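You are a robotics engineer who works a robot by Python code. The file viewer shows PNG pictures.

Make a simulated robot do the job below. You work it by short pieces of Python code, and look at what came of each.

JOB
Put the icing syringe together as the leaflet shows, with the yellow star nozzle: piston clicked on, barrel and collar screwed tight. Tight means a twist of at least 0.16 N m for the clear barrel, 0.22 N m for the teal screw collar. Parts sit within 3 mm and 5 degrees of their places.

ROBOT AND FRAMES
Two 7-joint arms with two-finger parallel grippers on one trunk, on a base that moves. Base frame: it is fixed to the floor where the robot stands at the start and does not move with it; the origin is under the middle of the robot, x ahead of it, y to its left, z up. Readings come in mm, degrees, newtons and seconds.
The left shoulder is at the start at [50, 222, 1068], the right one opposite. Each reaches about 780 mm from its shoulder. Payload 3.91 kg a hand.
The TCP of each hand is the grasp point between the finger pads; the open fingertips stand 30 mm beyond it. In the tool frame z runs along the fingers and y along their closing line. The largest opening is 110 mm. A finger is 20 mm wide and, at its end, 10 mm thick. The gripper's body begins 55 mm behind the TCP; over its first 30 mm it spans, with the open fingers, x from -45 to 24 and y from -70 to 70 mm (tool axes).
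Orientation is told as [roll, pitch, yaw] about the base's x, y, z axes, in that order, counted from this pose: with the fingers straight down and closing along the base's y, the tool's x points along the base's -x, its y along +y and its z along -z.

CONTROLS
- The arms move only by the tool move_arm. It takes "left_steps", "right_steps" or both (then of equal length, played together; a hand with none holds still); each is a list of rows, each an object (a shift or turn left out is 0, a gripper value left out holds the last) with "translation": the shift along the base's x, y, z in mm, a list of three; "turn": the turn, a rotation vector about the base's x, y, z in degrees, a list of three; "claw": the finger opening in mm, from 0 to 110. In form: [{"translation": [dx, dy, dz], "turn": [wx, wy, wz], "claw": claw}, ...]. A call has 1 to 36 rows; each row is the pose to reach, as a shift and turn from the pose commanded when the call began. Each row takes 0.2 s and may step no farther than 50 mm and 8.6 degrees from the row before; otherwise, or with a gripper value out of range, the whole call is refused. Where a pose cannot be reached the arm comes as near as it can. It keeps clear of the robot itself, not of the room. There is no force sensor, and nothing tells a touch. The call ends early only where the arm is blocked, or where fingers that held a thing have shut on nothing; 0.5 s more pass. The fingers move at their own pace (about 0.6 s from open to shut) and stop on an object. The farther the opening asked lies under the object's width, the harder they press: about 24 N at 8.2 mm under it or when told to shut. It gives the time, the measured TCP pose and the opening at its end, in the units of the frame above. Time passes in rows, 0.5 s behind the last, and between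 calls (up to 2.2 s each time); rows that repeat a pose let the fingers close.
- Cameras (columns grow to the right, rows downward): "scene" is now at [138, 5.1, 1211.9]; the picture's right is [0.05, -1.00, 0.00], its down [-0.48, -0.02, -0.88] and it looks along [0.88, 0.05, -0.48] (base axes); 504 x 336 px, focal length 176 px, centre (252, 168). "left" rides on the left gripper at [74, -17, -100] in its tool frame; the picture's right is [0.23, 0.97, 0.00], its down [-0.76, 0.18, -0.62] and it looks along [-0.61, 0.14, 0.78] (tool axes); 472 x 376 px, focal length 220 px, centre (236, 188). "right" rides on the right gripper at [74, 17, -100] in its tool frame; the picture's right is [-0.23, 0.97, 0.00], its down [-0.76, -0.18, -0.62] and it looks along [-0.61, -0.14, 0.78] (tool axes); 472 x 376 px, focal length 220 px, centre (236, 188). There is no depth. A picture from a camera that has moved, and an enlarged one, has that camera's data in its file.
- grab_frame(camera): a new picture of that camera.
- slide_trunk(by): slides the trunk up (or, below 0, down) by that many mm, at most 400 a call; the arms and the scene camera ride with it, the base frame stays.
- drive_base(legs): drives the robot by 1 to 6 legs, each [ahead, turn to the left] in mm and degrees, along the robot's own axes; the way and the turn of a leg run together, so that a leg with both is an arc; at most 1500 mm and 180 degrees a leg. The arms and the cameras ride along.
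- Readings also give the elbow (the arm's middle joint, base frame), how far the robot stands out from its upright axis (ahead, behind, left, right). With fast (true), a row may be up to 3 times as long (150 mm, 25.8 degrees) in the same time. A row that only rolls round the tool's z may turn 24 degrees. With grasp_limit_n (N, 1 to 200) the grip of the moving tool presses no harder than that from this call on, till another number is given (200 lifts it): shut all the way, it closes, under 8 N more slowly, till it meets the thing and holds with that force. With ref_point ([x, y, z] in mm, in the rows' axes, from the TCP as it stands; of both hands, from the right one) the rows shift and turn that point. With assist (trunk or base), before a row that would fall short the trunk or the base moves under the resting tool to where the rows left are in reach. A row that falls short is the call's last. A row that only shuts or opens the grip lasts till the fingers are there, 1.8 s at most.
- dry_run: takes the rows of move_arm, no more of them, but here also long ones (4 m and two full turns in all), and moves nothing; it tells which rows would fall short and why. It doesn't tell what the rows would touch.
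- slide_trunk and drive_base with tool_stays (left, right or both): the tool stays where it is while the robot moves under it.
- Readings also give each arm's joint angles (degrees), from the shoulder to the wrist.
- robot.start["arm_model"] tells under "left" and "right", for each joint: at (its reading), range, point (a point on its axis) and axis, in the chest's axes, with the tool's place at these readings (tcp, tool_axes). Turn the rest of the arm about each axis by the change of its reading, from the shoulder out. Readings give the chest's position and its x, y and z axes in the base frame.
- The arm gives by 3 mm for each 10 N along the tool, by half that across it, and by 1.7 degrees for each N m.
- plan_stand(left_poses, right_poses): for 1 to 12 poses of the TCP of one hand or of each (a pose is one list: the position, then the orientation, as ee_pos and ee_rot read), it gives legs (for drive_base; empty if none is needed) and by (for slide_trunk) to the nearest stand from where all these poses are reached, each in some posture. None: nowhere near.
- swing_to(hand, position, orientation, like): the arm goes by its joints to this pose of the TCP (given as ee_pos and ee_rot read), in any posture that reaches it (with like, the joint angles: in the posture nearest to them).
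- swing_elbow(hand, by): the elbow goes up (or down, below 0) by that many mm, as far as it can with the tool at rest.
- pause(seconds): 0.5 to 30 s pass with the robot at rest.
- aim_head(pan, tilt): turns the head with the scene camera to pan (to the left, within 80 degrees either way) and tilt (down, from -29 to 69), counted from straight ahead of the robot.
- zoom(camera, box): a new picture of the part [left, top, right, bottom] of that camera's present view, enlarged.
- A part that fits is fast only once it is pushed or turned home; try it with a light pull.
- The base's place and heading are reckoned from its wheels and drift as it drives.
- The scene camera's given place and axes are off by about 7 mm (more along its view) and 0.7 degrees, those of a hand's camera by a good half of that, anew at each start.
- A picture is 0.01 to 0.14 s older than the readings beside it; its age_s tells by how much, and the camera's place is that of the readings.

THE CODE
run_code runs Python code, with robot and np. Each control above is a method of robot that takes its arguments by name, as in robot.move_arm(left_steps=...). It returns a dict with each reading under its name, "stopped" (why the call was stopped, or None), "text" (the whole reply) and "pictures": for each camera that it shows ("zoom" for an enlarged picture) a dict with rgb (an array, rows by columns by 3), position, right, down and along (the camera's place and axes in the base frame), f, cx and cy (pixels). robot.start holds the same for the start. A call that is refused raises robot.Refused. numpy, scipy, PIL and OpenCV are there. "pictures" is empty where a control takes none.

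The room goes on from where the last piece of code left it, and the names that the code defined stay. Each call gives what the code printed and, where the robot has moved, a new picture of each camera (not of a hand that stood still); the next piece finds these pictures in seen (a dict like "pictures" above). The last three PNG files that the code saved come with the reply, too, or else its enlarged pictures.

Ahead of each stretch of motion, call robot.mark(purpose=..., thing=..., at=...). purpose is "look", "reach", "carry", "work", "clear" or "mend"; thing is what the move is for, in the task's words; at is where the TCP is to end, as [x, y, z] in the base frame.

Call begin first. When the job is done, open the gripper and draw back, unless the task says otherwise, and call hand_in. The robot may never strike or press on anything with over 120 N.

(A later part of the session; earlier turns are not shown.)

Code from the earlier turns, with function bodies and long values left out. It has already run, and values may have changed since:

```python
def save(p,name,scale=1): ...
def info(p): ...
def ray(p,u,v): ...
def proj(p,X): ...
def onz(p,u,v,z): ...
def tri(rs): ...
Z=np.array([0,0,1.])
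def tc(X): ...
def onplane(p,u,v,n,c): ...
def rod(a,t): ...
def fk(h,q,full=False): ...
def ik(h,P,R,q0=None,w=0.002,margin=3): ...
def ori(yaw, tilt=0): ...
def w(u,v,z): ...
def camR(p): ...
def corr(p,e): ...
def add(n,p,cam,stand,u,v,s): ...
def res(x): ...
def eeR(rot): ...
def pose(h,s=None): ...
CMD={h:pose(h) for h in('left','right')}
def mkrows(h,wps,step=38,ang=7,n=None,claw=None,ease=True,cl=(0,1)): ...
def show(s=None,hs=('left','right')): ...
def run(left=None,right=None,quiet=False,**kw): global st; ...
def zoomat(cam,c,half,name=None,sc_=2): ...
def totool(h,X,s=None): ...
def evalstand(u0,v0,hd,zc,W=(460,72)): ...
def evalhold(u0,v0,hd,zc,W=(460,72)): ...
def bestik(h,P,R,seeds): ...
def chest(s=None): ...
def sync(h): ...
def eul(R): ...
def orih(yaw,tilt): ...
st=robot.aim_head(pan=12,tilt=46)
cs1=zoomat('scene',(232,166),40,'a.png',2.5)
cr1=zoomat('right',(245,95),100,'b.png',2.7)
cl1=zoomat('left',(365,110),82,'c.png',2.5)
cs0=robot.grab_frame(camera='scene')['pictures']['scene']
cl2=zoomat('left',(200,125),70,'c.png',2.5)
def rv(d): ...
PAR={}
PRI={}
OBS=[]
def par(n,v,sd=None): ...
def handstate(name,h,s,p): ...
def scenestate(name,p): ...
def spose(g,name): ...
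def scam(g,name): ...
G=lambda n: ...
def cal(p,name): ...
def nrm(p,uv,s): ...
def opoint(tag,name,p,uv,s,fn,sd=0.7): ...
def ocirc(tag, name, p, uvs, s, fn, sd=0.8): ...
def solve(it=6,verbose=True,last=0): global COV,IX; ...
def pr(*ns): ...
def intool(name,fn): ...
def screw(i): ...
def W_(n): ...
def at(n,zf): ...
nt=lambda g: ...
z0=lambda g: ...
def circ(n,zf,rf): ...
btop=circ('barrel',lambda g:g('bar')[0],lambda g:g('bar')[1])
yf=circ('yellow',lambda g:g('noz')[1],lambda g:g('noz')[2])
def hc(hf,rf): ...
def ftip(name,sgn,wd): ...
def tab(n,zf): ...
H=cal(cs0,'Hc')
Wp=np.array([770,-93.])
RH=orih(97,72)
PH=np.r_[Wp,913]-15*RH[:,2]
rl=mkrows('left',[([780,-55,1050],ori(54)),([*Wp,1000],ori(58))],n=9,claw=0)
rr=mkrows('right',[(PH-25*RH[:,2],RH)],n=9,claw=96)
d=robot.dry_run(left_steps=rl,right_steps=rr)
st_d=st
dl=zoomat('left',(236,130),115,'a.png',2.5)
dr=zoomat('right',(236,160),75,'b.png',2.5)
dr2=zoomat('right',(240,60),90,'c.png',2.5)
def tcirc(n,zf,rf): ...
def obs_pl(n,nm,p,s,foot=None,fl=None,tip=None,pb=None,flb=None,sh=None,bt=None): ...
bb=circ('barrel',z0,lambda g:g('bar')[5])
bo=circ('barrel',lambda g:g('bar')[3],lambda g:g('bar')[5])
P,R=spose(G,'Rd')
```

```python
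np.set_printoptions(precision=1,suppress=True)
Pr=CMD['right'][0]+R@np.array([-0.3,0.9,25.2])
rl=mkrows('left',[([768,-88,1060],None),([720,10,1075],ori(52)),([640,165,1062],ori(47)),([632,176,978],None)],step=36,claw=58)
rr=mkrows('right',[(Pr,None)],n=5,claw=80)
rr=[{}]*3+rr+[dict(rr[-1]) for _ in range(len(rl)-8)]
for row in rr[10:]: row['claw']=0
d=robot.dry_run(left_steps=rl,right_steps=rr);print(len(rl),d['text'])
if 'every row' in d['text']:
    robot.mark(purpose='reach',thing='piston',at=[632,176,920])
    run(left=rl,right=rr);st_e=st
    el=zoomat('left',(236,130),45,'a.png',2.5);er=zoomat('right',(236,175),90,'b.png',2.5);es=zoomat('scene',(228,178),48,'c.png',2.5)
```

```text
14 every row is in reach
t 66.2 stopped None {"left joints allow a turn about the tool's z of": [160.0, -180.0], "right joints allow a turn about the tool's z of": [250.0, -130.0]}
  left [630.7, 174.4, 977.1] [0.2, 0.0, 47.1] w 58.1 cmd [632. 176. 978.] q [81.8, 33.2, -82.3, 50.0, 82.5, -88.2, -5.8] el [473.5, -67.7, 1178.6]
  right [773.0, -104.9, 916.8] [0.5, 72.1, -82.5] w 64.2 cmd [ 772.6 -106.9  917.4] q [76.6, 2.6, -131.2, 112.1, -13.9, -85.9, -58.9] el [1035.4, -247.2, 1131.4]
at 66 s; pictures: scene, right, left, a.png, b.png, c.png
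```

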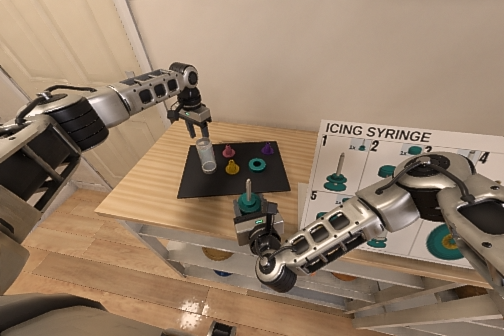

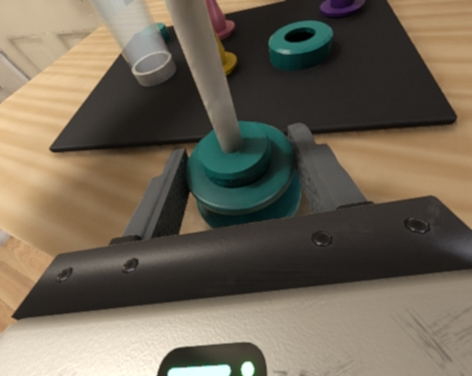

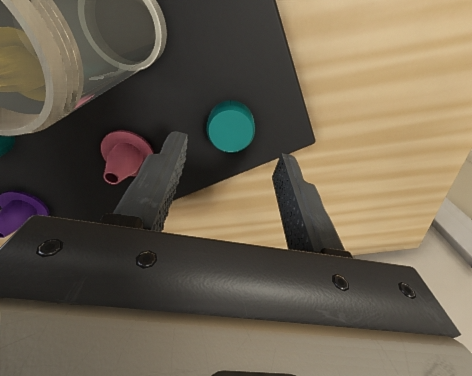

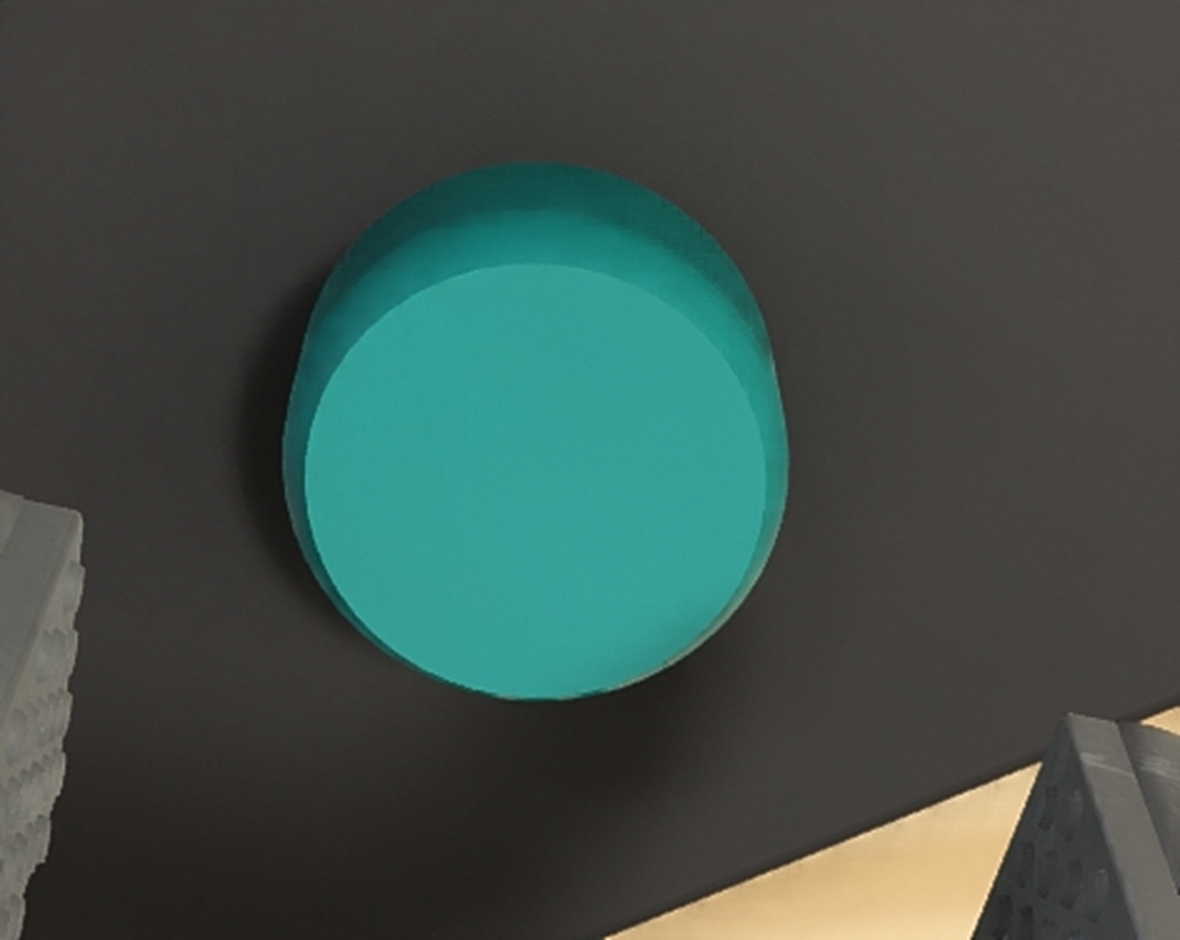

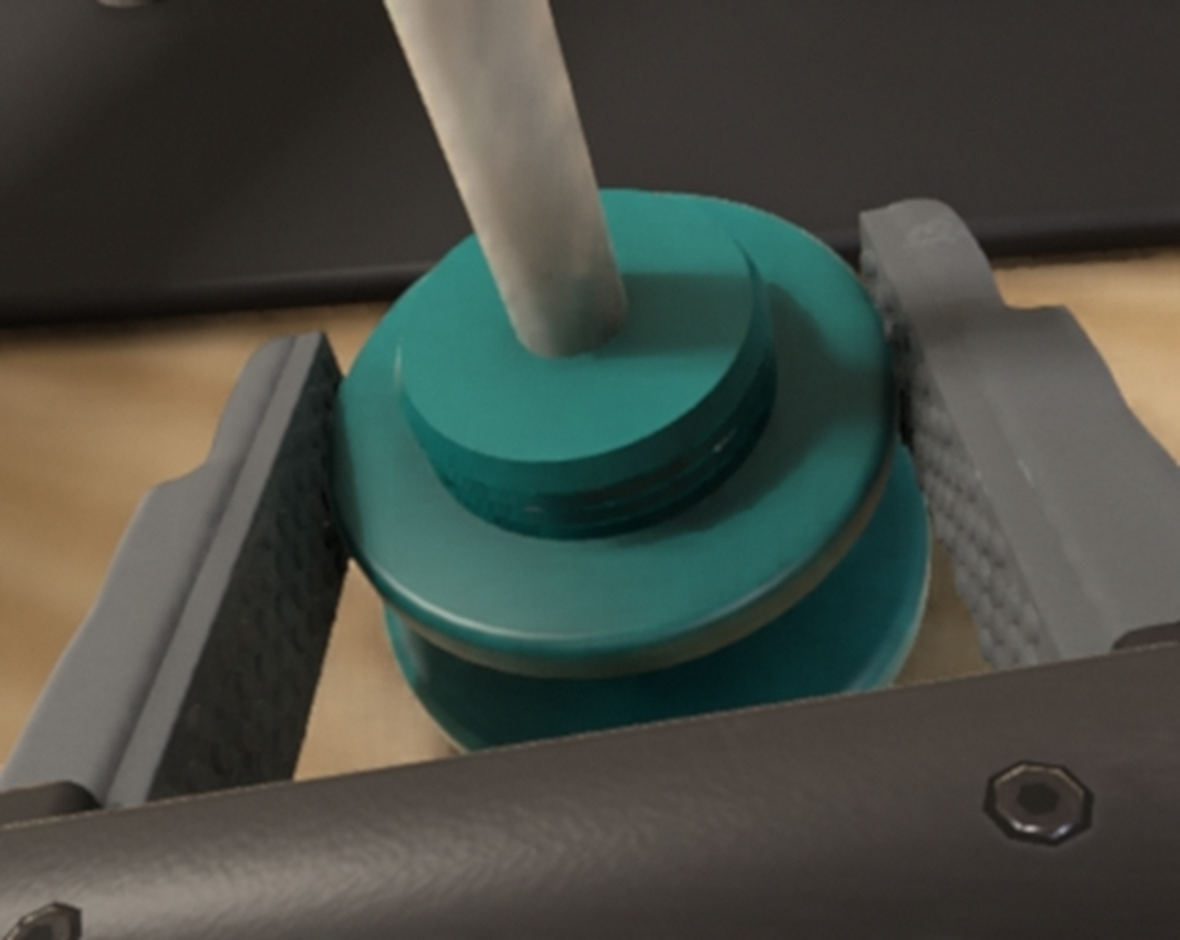

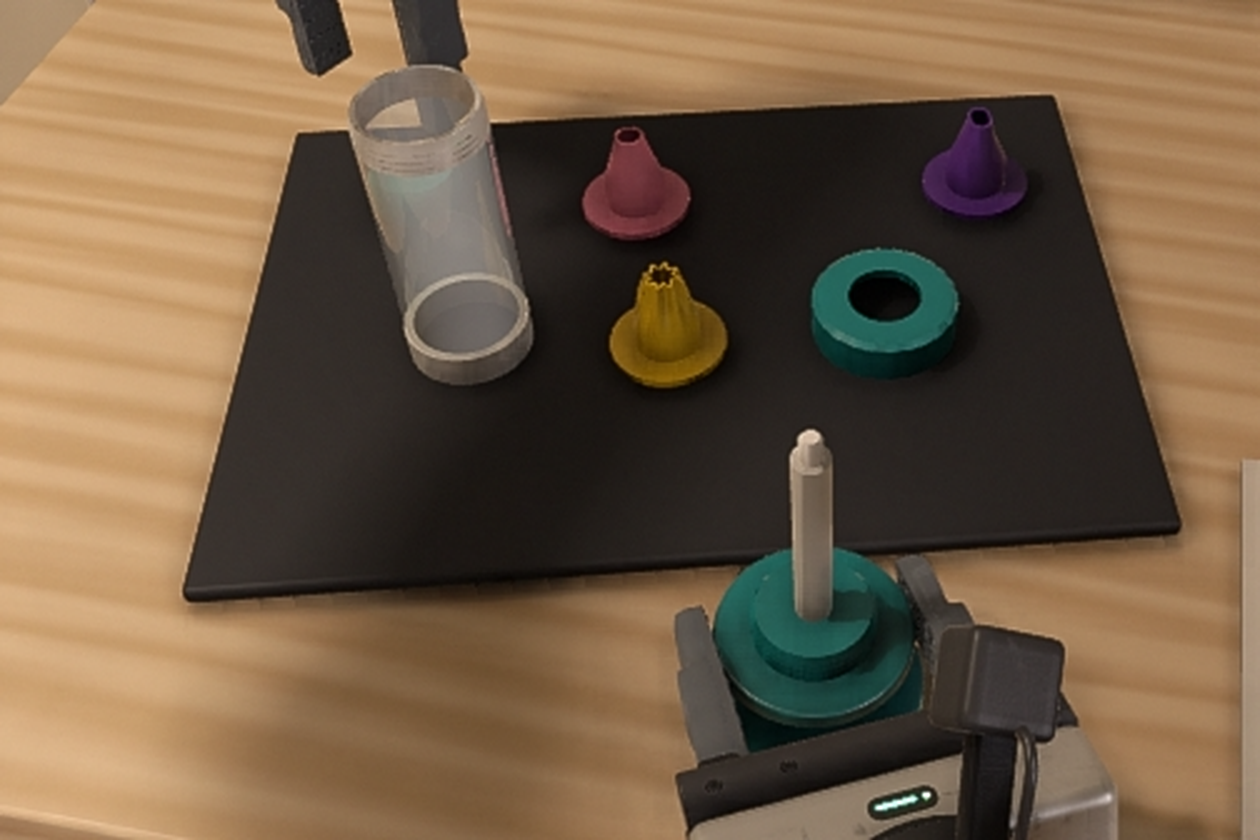

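```python
handstate('Le','left',st_e,el);handstate('Re','right',st_e,er);scenestate('He',es)
def ocyl(tag,name,p,uvs,s,fn,sd=0.8):
    n=nrm(p,uvs,s);f=p['f']
    def r(g):
        P,R=scam(g,name);c,a,rad=fn(g);c=R.T@(c-P);a=R.T@a
        m=np.cross(n,a);d=np.abs(m@c)/np.linalg.norm(m,axis=1)
        return (d-rad)/c[2]*f/sd
    OBS.append((tag+'@'+name,r))
def plax(g,n):
    v=g(n);a=np.array([np.radians(v[2]),np.radians(v[3]),1.]) if len(v)>2 else Z
    return np.r_[v[:2],g('ztab')[0]+(v[4] if len(v)>4 else 0)],a/np.linalg.norm(a)
def tab(n,zf):
    def f(g):
        c,a=plax(g,n);return c+a*zf(g)
    return f
def tcirc(n,zf,rf): return lambda g:(tab(n,zf)(g),plax(g,n)[1],rf(g))
par('W2',[770.6,-93.8,0,0],[3,3,.7,.7])
obs_pl('W2','Re',er,2.5,foot=[(520,341),(555,358),(627,305)],fl=[(331,470),(895,385),(420,278),(820,243)],flb=[(585,679)],bt=[(550,462),(615,190),(754,295),(440,430)])
rodc=lambda n:tcirc(n,lambda g:85,lambda g:g('plu')[7])
ocyl('rod','Re',er,[(384,2),(548,2)],2.5,rodc('W2'),1.2)
obs_pl('W2','He',es,2.5,tip=(810.5,438),foot=[(814,621)],fl=[(714,632),(916,632)],sh=[(790,458),(831.5,458)])
for i,c_ in enumerate([(713,787),(788,767)]): opoint('Rscr%d'%i,'He',es,c_,2.5,intool('Re',screw(i)))
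opoint('ytip','He',es,(661,274),2.5,at('yellow',nt));opoint('ptip','He',es,(628,135),2.5,at('pink',nt));opoint('utip','He',es,(980,117),2.5,at('purple',nt))
ocirc('btop','He',es,[(354,110),(425,69),(478,100),(408,140)],2.5,btop,1.5)
chole=circ('collar',lambda g:g('col')[0],lambda g:g('col')[2])
ocirc('chole','He',es,[(848,296),(921,296),(884,270),(885,322)],2.5,chole)
ocirc('cb','He',es,[(884,378)],2.5,circ('collar',z0,lambda g:g('col')[1]));ocirc('co','He',es,[(811,303),(959,303)],2.5,circ('collar',lambda g:g('col')[0]-1.5,lambda g:g('col')[1]))
OBS[:]=[o for o in OBS if o[0]!='pt@Lc']
par('pis2',[17.5]);ptop=circ('piston',lambda g:g('pis')[0],lambda g:g('pis2')[0])
ocirc('pt','Lc',cl1,[(714,712),(760,748),(882,650),(745,658)],2.5,ptop,1.5)
ocirc('pt','Le',el,[(305,480),(535,263),(766,485),(535,697)],2.5,ptop)
ocirc('pb','Le',el,[(535,162),(400,203),(680,208)],2.5,circ('piston',z0,lambda g:g('pis')[1]),2)
ocyl('pside','Le',el,[(296,375),(776,375)],2.5,circ('piston',z0,lambda g:g('pis')[1]))
PRI['pis']=(np.array([17.,19]),np.array([5.,5]))
np.set_printoptions(precision=2,suppress=True)
solve(4);pr('W2','ztab','zmat','pis','pis2','piston','collar','col','barrel')
print(spose(G,'Le')[0])
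L=cal(seen['left'],'Le');P,R=spose(G,'Le')
print(R.T@(onplane(L,33,216,R[:,0],P@R[:,0]+23.5)-P), R.T@(np.r_[PAR['barrel']-PAR['piston'],0]))
```

```text
step 0.0 big: [] 
W2 [770.85 -92.43   0.03  -0.29] +- [0.5  0.78 0.21 0.34]
ztab [879.28] +- [0.85]
zmat [888.3] +- [1.]
pis [17.13 19.76] +- [0.81 0.18]
pis2 [17.8] +- [0.13]
piston [632.28 175.1 ] +- [0.52 0.71]
collar [822.62  64.92] +- [0.73 1.59]
col [16.41 29.85 14.73] +- [1.51 0.62 0.47]
barrel [656.27  81.41] +- [0.53 0.83]
[630.11 174.18 977.19]
[ 23.5  -54.56 -56.7 ] [ 52.32 -81.34  -0.17]
at 66 s; pictures: none, as the robot has not moved
```

```python
np.set_printoptions(precision=1,suppress=True)
rows=mkrows('left',[(CMD['left'][0]+[2.2,0.9,-56.0],None)],step=24,claw=54)
rows+=[dict(rows[-1],claw=0)]
run(left=rows);st_f=st
fl_=zoomat('left',(232,170),55,'a.png',2.5)
```

```text
t 68.4 stopped None {"left joints allow a turn about the tool's z of": [160.0, -180.0]}
  left [634.3, 177.8, 920.6] [0.0, -0.2, 47.1] w 38.2 cmd [634.2 176.9 922. ] q [76.2, 29.8, -81.8, 43.9, 80.8, -82.2, -8.4] el [488.9, -65.9, 1152.3]
at 68 s; pictures: scene, left, a.png
```

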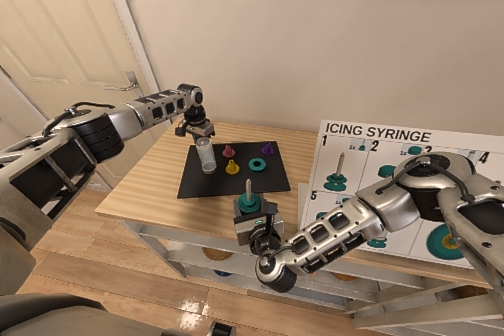

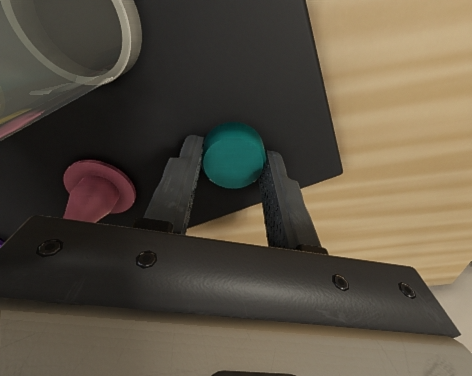

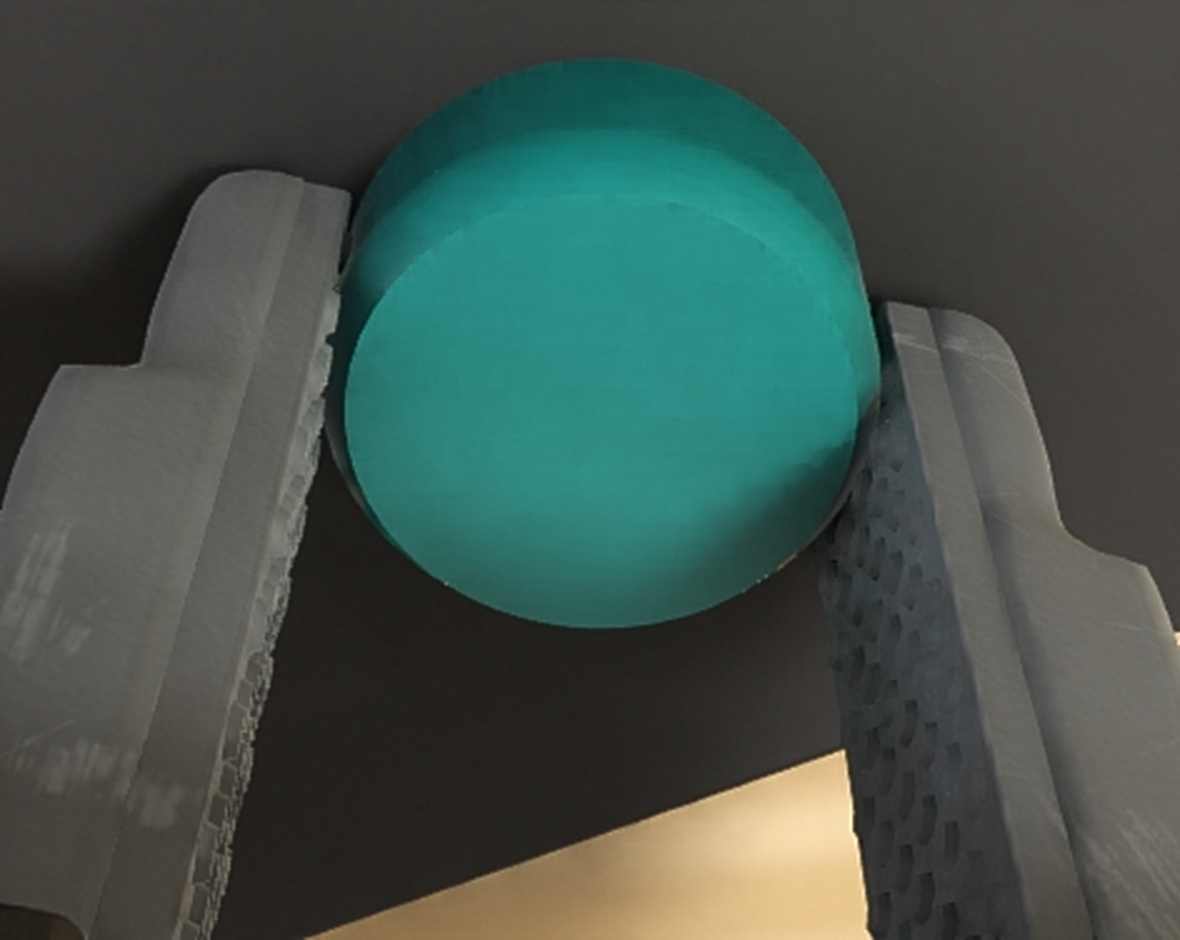

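```python
Wx=PAR['W2'][:2]+[0,-.5]
robot.mark(purpose='carry',thing='piston',at=[*Wx.round(),1035])
run(left=mkrows('left',[([636,179,985],None),([715,135,1050],ori(25)),([768,-40,1064],ori(-12)),([*Wx,1053],ori(-20))],step=32,ang=6.5,claw=0));st_g=st
gl=zoomat('left',(232,135),62,'a.png',2.5);gr=zoomat('right',(225,115),115,'b.png',2.5);gs=zoomat('scene',(249,188),28,'c.png',2.5)
```

```text
t 71.9 stopped None {"left joints allow a turn about the tool's z of": [160.0, -180.0]}
  left [770.8, -93.5, 1053.2] [-0.1, 0.1, -19.9] w 38.2 cmd [ 770.8  -92.9 1053. ] q [86.6, 30.5, -80.2, 109.9, 90.0, -98.7, -10.0] el [487.7, -63.9, 1202.8]
at 72 s; pictures: scene, left, a.png, b.png, c.png
```

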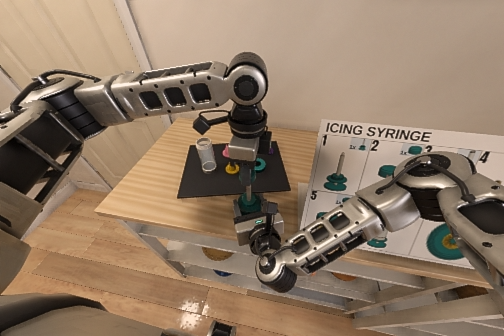

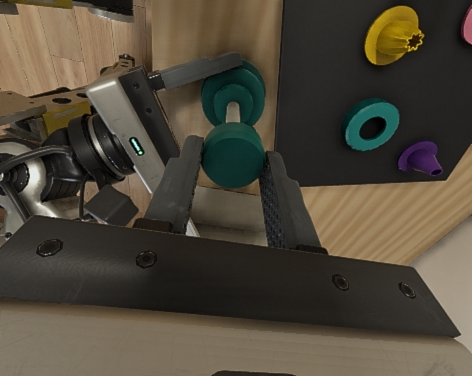

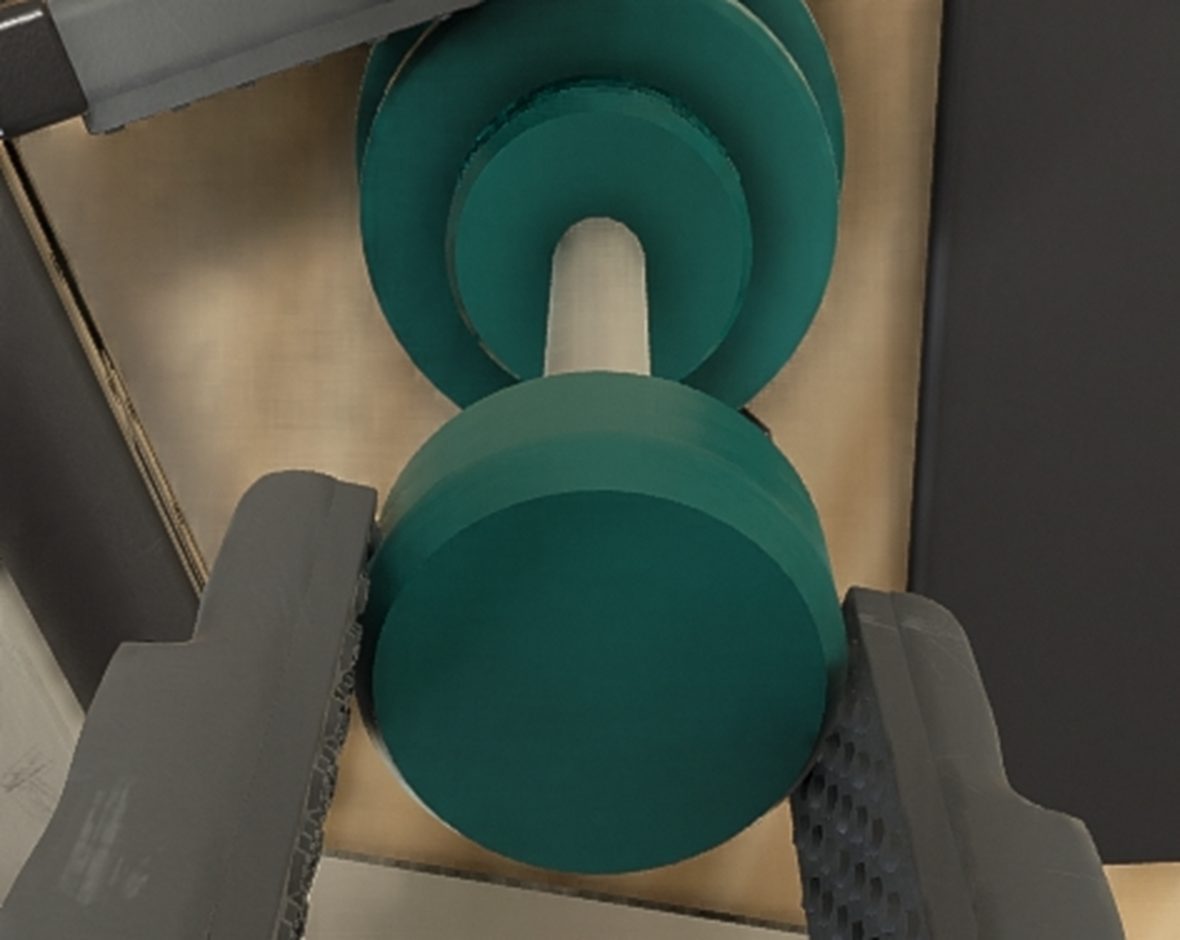

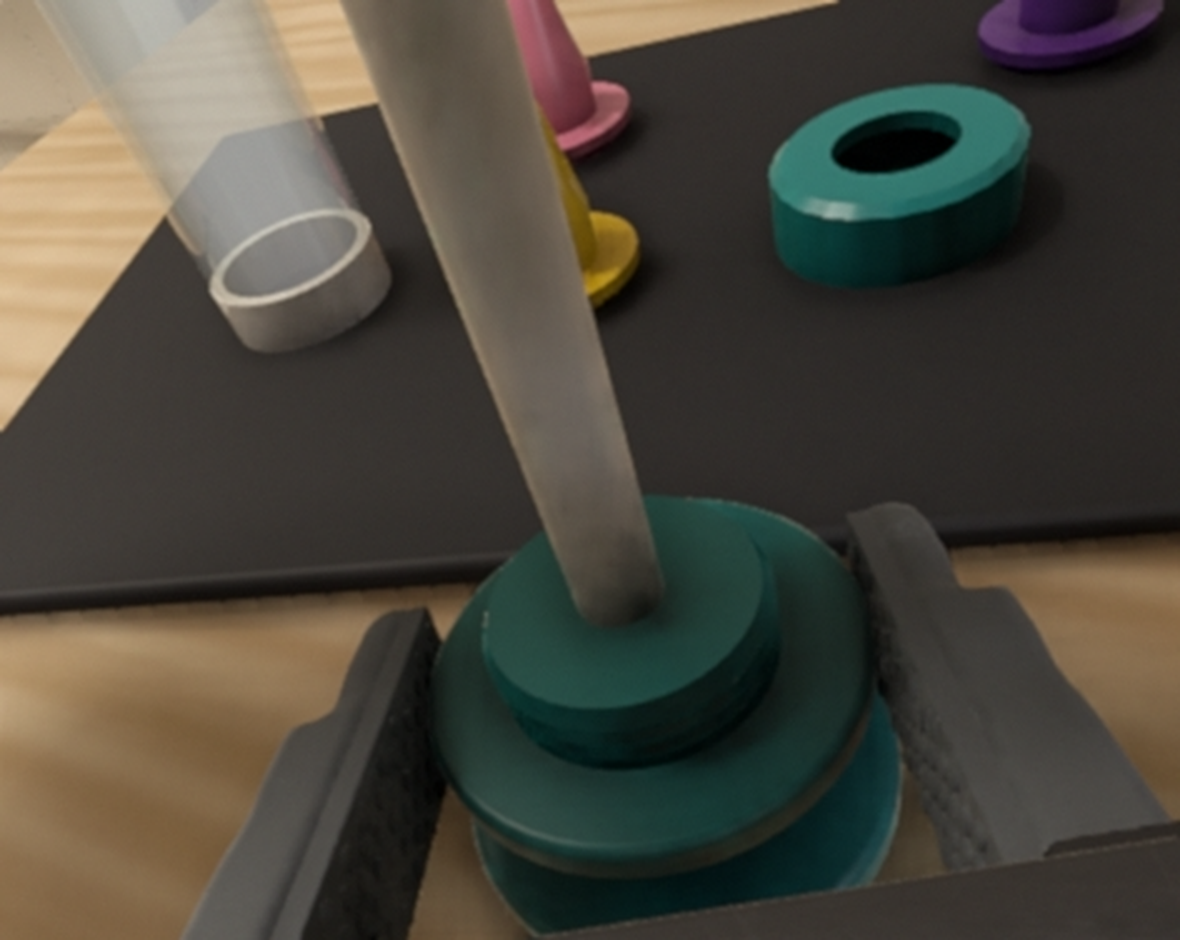

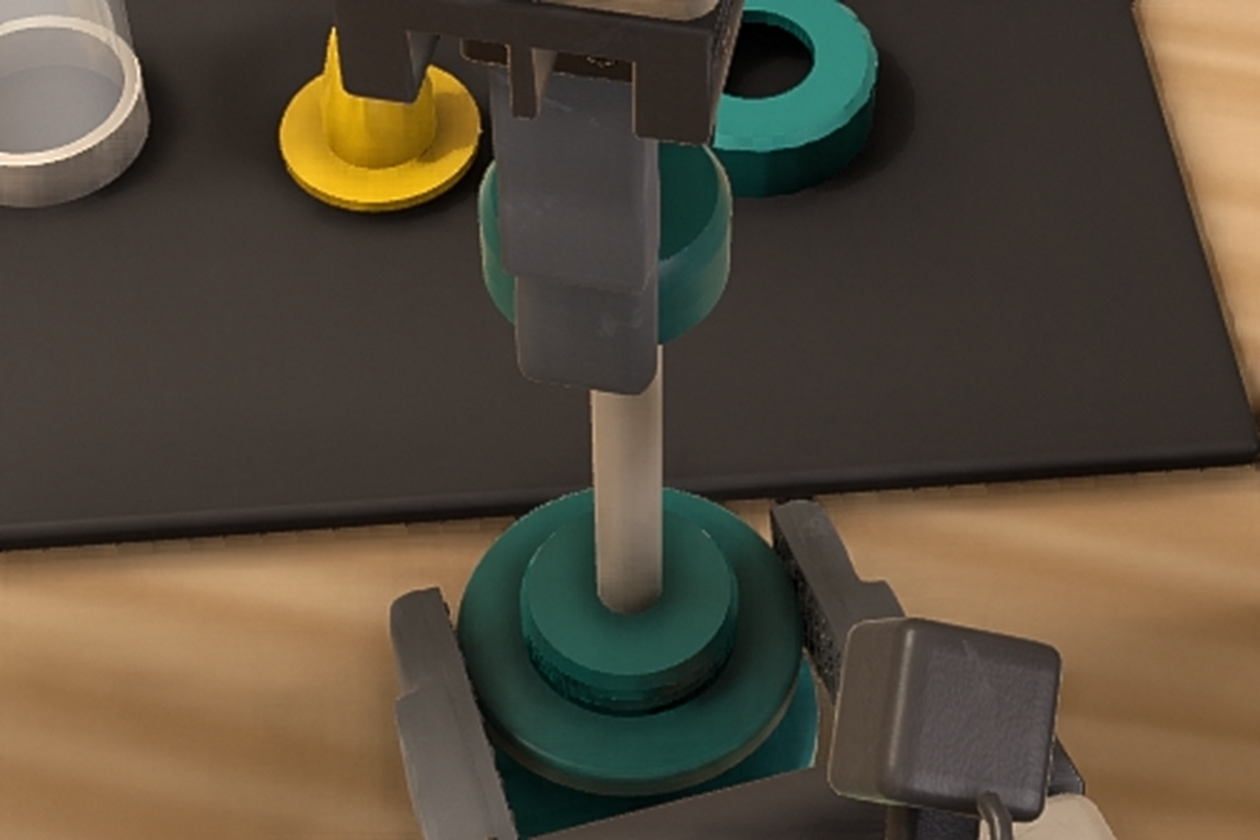

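```python
gl2=zoomat('left',(385,92),88,'a.png',2.5)
handstate('Lg','left',st_g,gl);scenestate('Hg',gs)
par('hp',[2,0,32,0],[4,.15,4,.4]) # tool x,y,z of the underside's centre; tilt about tool y
def held(nm,n,hf,rf):
    def f(g):
        P,R=spose(g,nm);v=g(n);a=-np.array([np.radians(v[3]),np.radians(v[4]) if len(v)>4 else 0,1.]);a/=np.linalg.norm(a)
        return P+R@(v[:3]+a*hf(g)),R@a,rf(g)
    return f
def obs_pis(nm,lnm,n,p,s,top=None,bot=None,side=None):
    if top: ocirc('pt',nm,p,top,s,held(lnm,n,lambda g:g('pis')[0],lambda g:g('pis2')[0]))
    if bot: ocirc('pbot',nm,p,bot,s,held(lnm,n,z0,lambda g:g('pis')[1]),1.5)
    if side: ocyl('pside',nm,p,side,s,held(lnm,n,lambda g:8,lambda g:g('pis')[1]),.5)
obs_pis('Lg','Lg','hp',gl,2.5,top=[(373,682),(600,490),(826,682),(600,874)],bot=[(600,371),(460,410),(742,410)],side=[(838,600)])
obs_pis('Hg','Lg','hp',gs,2.5,top=[(720,190),(680,249)],bot=[(513,322),(680,334)],side=[(481,240),(732,235)])
obs_pl('W2','Lg',gl,2.5,foot=[(598,217),(552,265),(645,265)],fl=[(361,212),(839,205)],bt=[(600,110)])
ocyl('rod','Lg',gl,[(544,372),(651,372)],2.5,rodc('W2'),.5)
obs_pl('W2','Hg',gs,2.5,foot=[(630,615)],fl=[(457,632),(803,632)],bt=[(630,675)],flb=[(630,795)])
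ocyl('rod','Hg',gs,[(591,400),(663,400),(597,580),(663,580)],2.5,rodc('W2'),.5)
ocirc('yf','Hg',gs,[(279,135),(482,130),(378,205)],2.5,yf,1.5)
ocirc('chole','Re',gr,[(832,155),(920,110),(962,128),(870,173)],2.5,chole);ocirc('cb','Re',gr,[(850,288)],2.5,circ('collar',z0,lambda g:g('col')[1]))
ocyl('cs','Re',gr,[(771,215),(1027,175)],2.5,circ('collar',z0,lambda g:g('col')[1]))
np.set_printoptions(precision=2,suppress=True)
solve(4);pr('W2','hp','pis','ztab')
def diffsd(fn):
    used=[]
    def g(n):
        if n not in used: used.append(n)
        return PAR[n]
    r0=fn(g);J=[];cols=[]
    for n in used:
        for j in range(len(PAR[n])):
            PAR[n][j]+=1e-3;J.append((fn(G)-r0)/1e-3);PAR[n][j]-=1e-3;cols.append(IX[n]+j)
    J=np.array(J).T;return r0,np.sqrt(np.diag(J@COV[np.ix_(cols,cols)]@J.T))
print(diffsd(lambda g:tab('W2',lambda g:g('plu')[0])(g)-held('Lg','hp',z0,z0)(g)[0]))
```

```text
step 0.0 big: [] 
W2 [770.98 -92.92  -0.    -0.04] +- [0.4  0.47 0.16 0.2 ]
hp [ 2.94 -0.03 32.83 -0.02] +- [0.43 0.1  0.69 0.33]
pis [17.21 19.79] +- [0.45 0.1 ]
ztab [879.47] +- [0.71]
(array([ 2.74, -1.03, -8.95]), array([0.23, 0.23, 0.62]))
at 72 s; pictures: a.png
```

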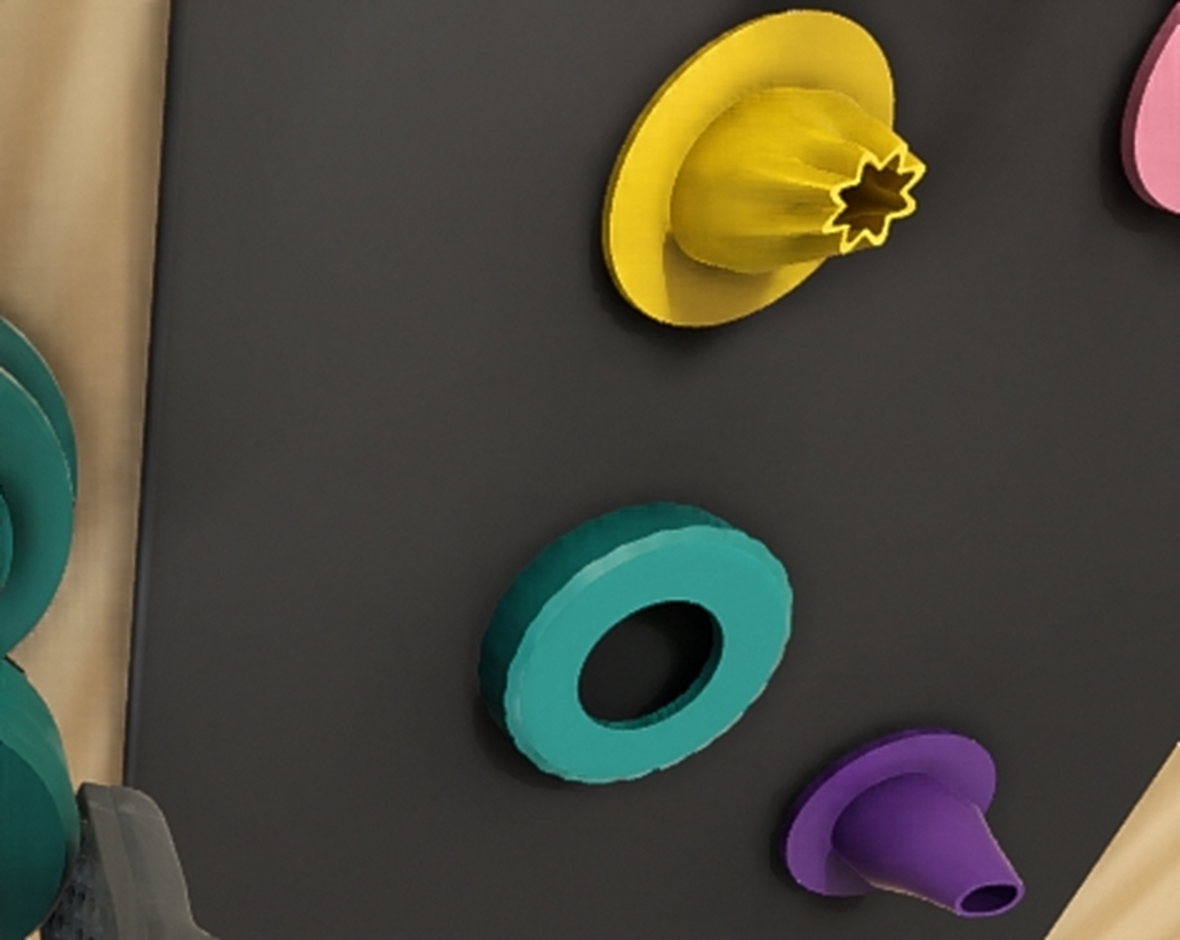

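```python
opoint('ytip','Lg',gl2,(875,198),2.5,at('yellow',nt));opoint('utip','Lg',gl2,(989,898),2.5,at('purple',nt))
ocirc('chole','Lg',gl2,[(578,690),(680,600),(723,638),(625,729)],2.5,chole)
ocirc('yf','Lg',gl2,[(609,235),(810,12),(893,90),(695,326)],2.5,yf,1.2)
def rel(h,ds,**k): return [dict(translation=list(map(float,d)),**k) for d in ds]
run(left=rel('left',[(2,-.7,-3.5),(2.7,-1,-7)],claw=0));st_h=st
hl=zoomat('left',(232,135),62,'a.png',2.5);hs=zoomat('scene',(249,188),28,'c.png',2.5)
```

```text
t 72.8 stopped None {"left joints allow a turn about the tool's z of": [160.0, -180.0]}
  left [774.0, -92.5, 1046.1] [-0.1, 0.1, -19.8] w 38.2 cmd [ 773.55  -93.93 1046.  ] q [85.8, 30.1, -80.8, 109.7, 89.1, -98.0, -9.9] el [490.6, -63.3, 1198.6]
at 73 s; pictures: scene, left, a.png, c.png
```

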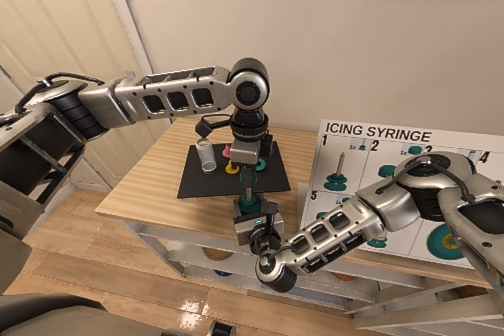

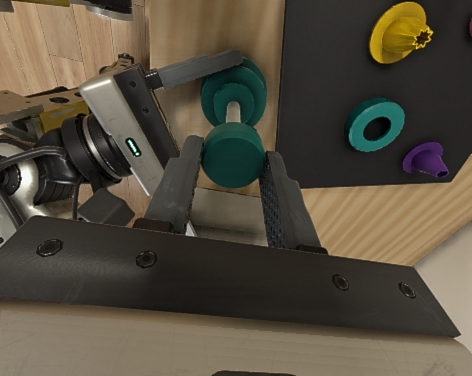

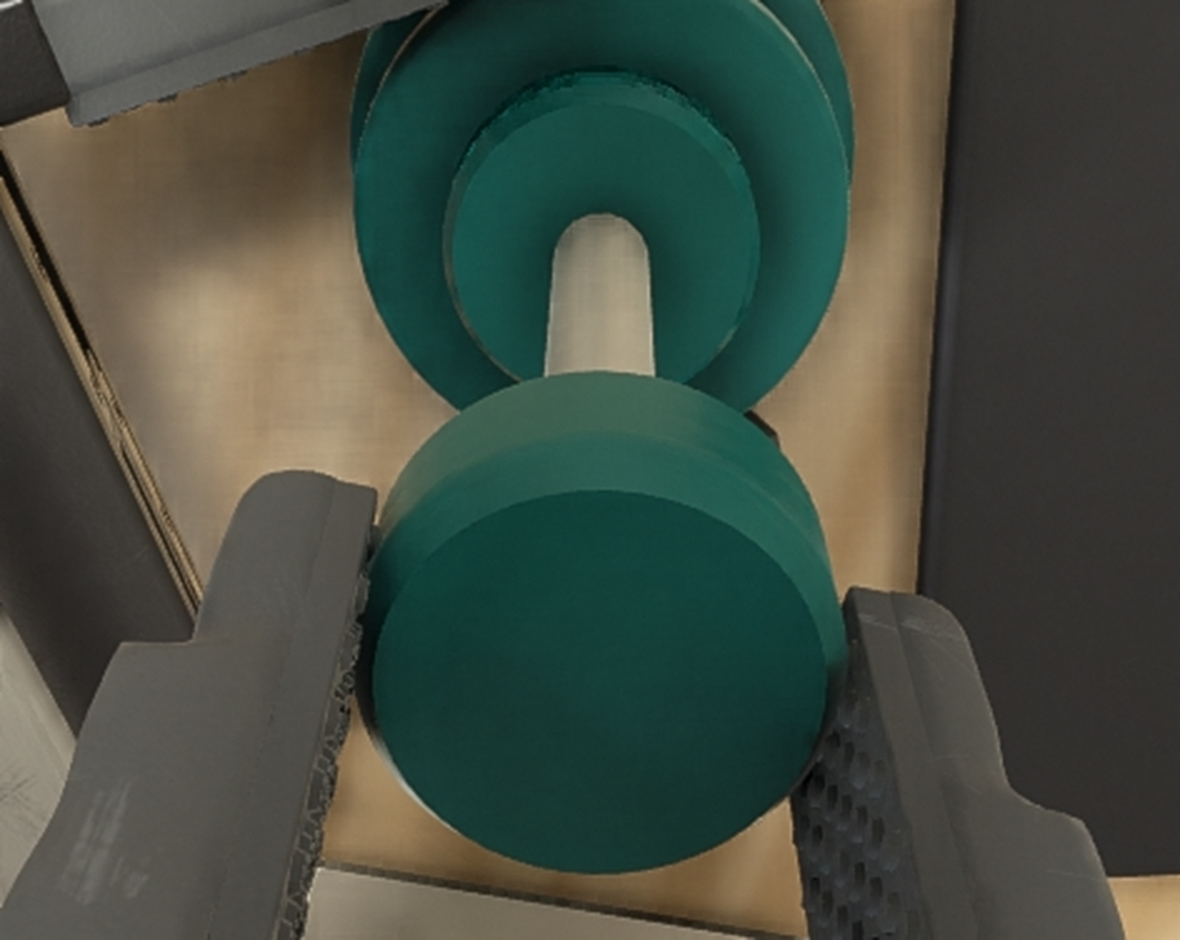

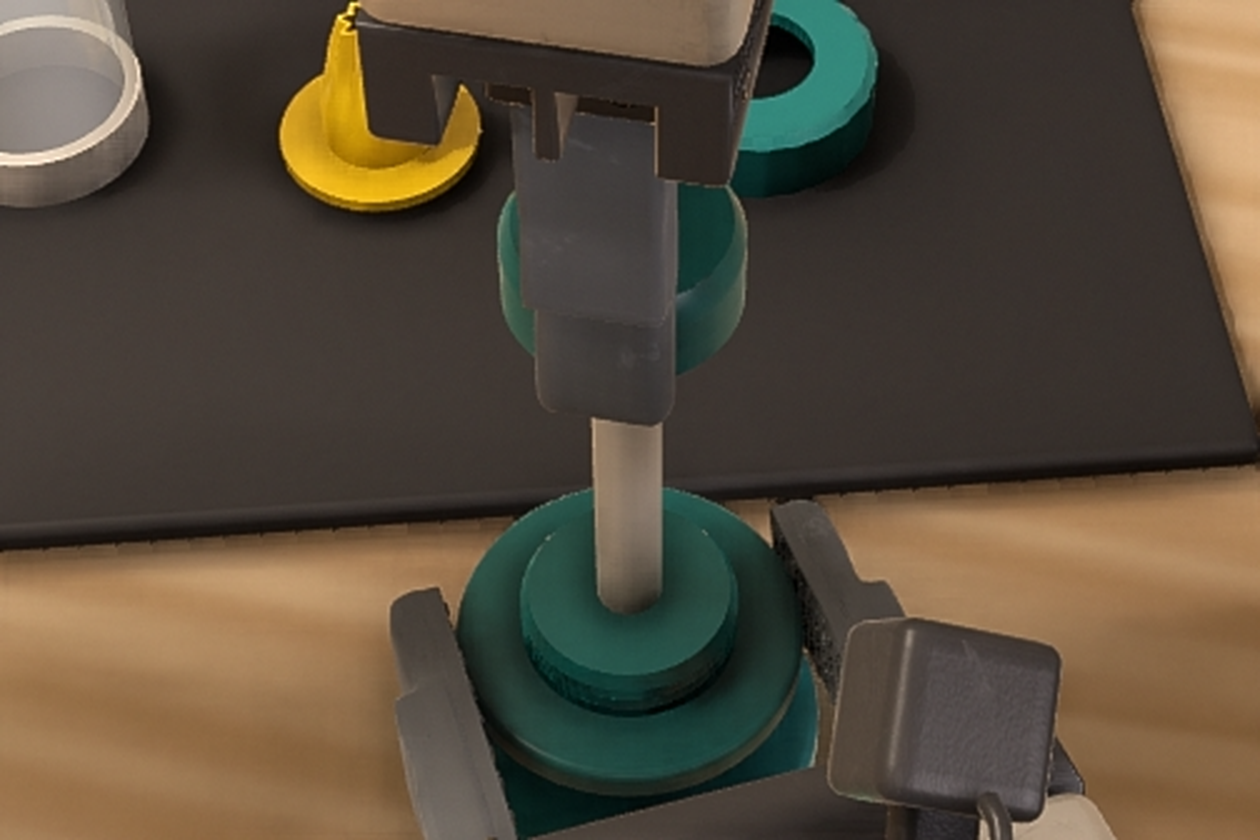

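```python
np.set_printoptions(precision=1,suppress=True)
robot.mark(purpose='work',thing='piston',at=[774,-94,1035])
run(left=rel('left',[(.4,0,-3),(.4,0,-6),(.4,0,-9),(.4,0,-12),(.4,0,-15),(.4,0,-17)],claw=0));st_i=st
il=zoomat('left',(232,135),62,'a.png',2.5);is_=zoomat('scene',(249,188),28,'c.png',2.5);print(il['position'],hl['position'],gl['position']);show(hs=['right'])
save(robot.grab_frame(camera='right')['pictures']['right'],'b.png',2)
```

```text
t 74.2 stopped None {"left joints allow a turn about the tool's z of": [160.0, -180.0]}
  left [774.5, -94.4, 1035.3] [0.0, 0.0, -19.8] w 38.2 cmd [ 773.9  -93.9 1029. ] q [84.6, 30.2, -81.6, 109.8, 87.4, -97.0, -9.9] el [489.3, -62.8, 1189.4]
[ 699.5  -86.  1134.7] [ 699.   -84.9 1146.1] [ 696.6  -83.6 1153.5]
t 74.2 stopped None {"left joints allow a turn about the tool's z of": [160.0, -180.0]}
  right [772.9, -105.1, 916.8] [0.3, 72.1, -82.7] w 64.2 cmd [ 772.6 -106.9  917.4] q [76.7, 2.6, -131.2, 112.1, -13.9, -85.8, -58.9] el [1037.5, -248.8, 1129.9]
at 74 s; pictures: scene, left, a.png, c.png, b.png
```

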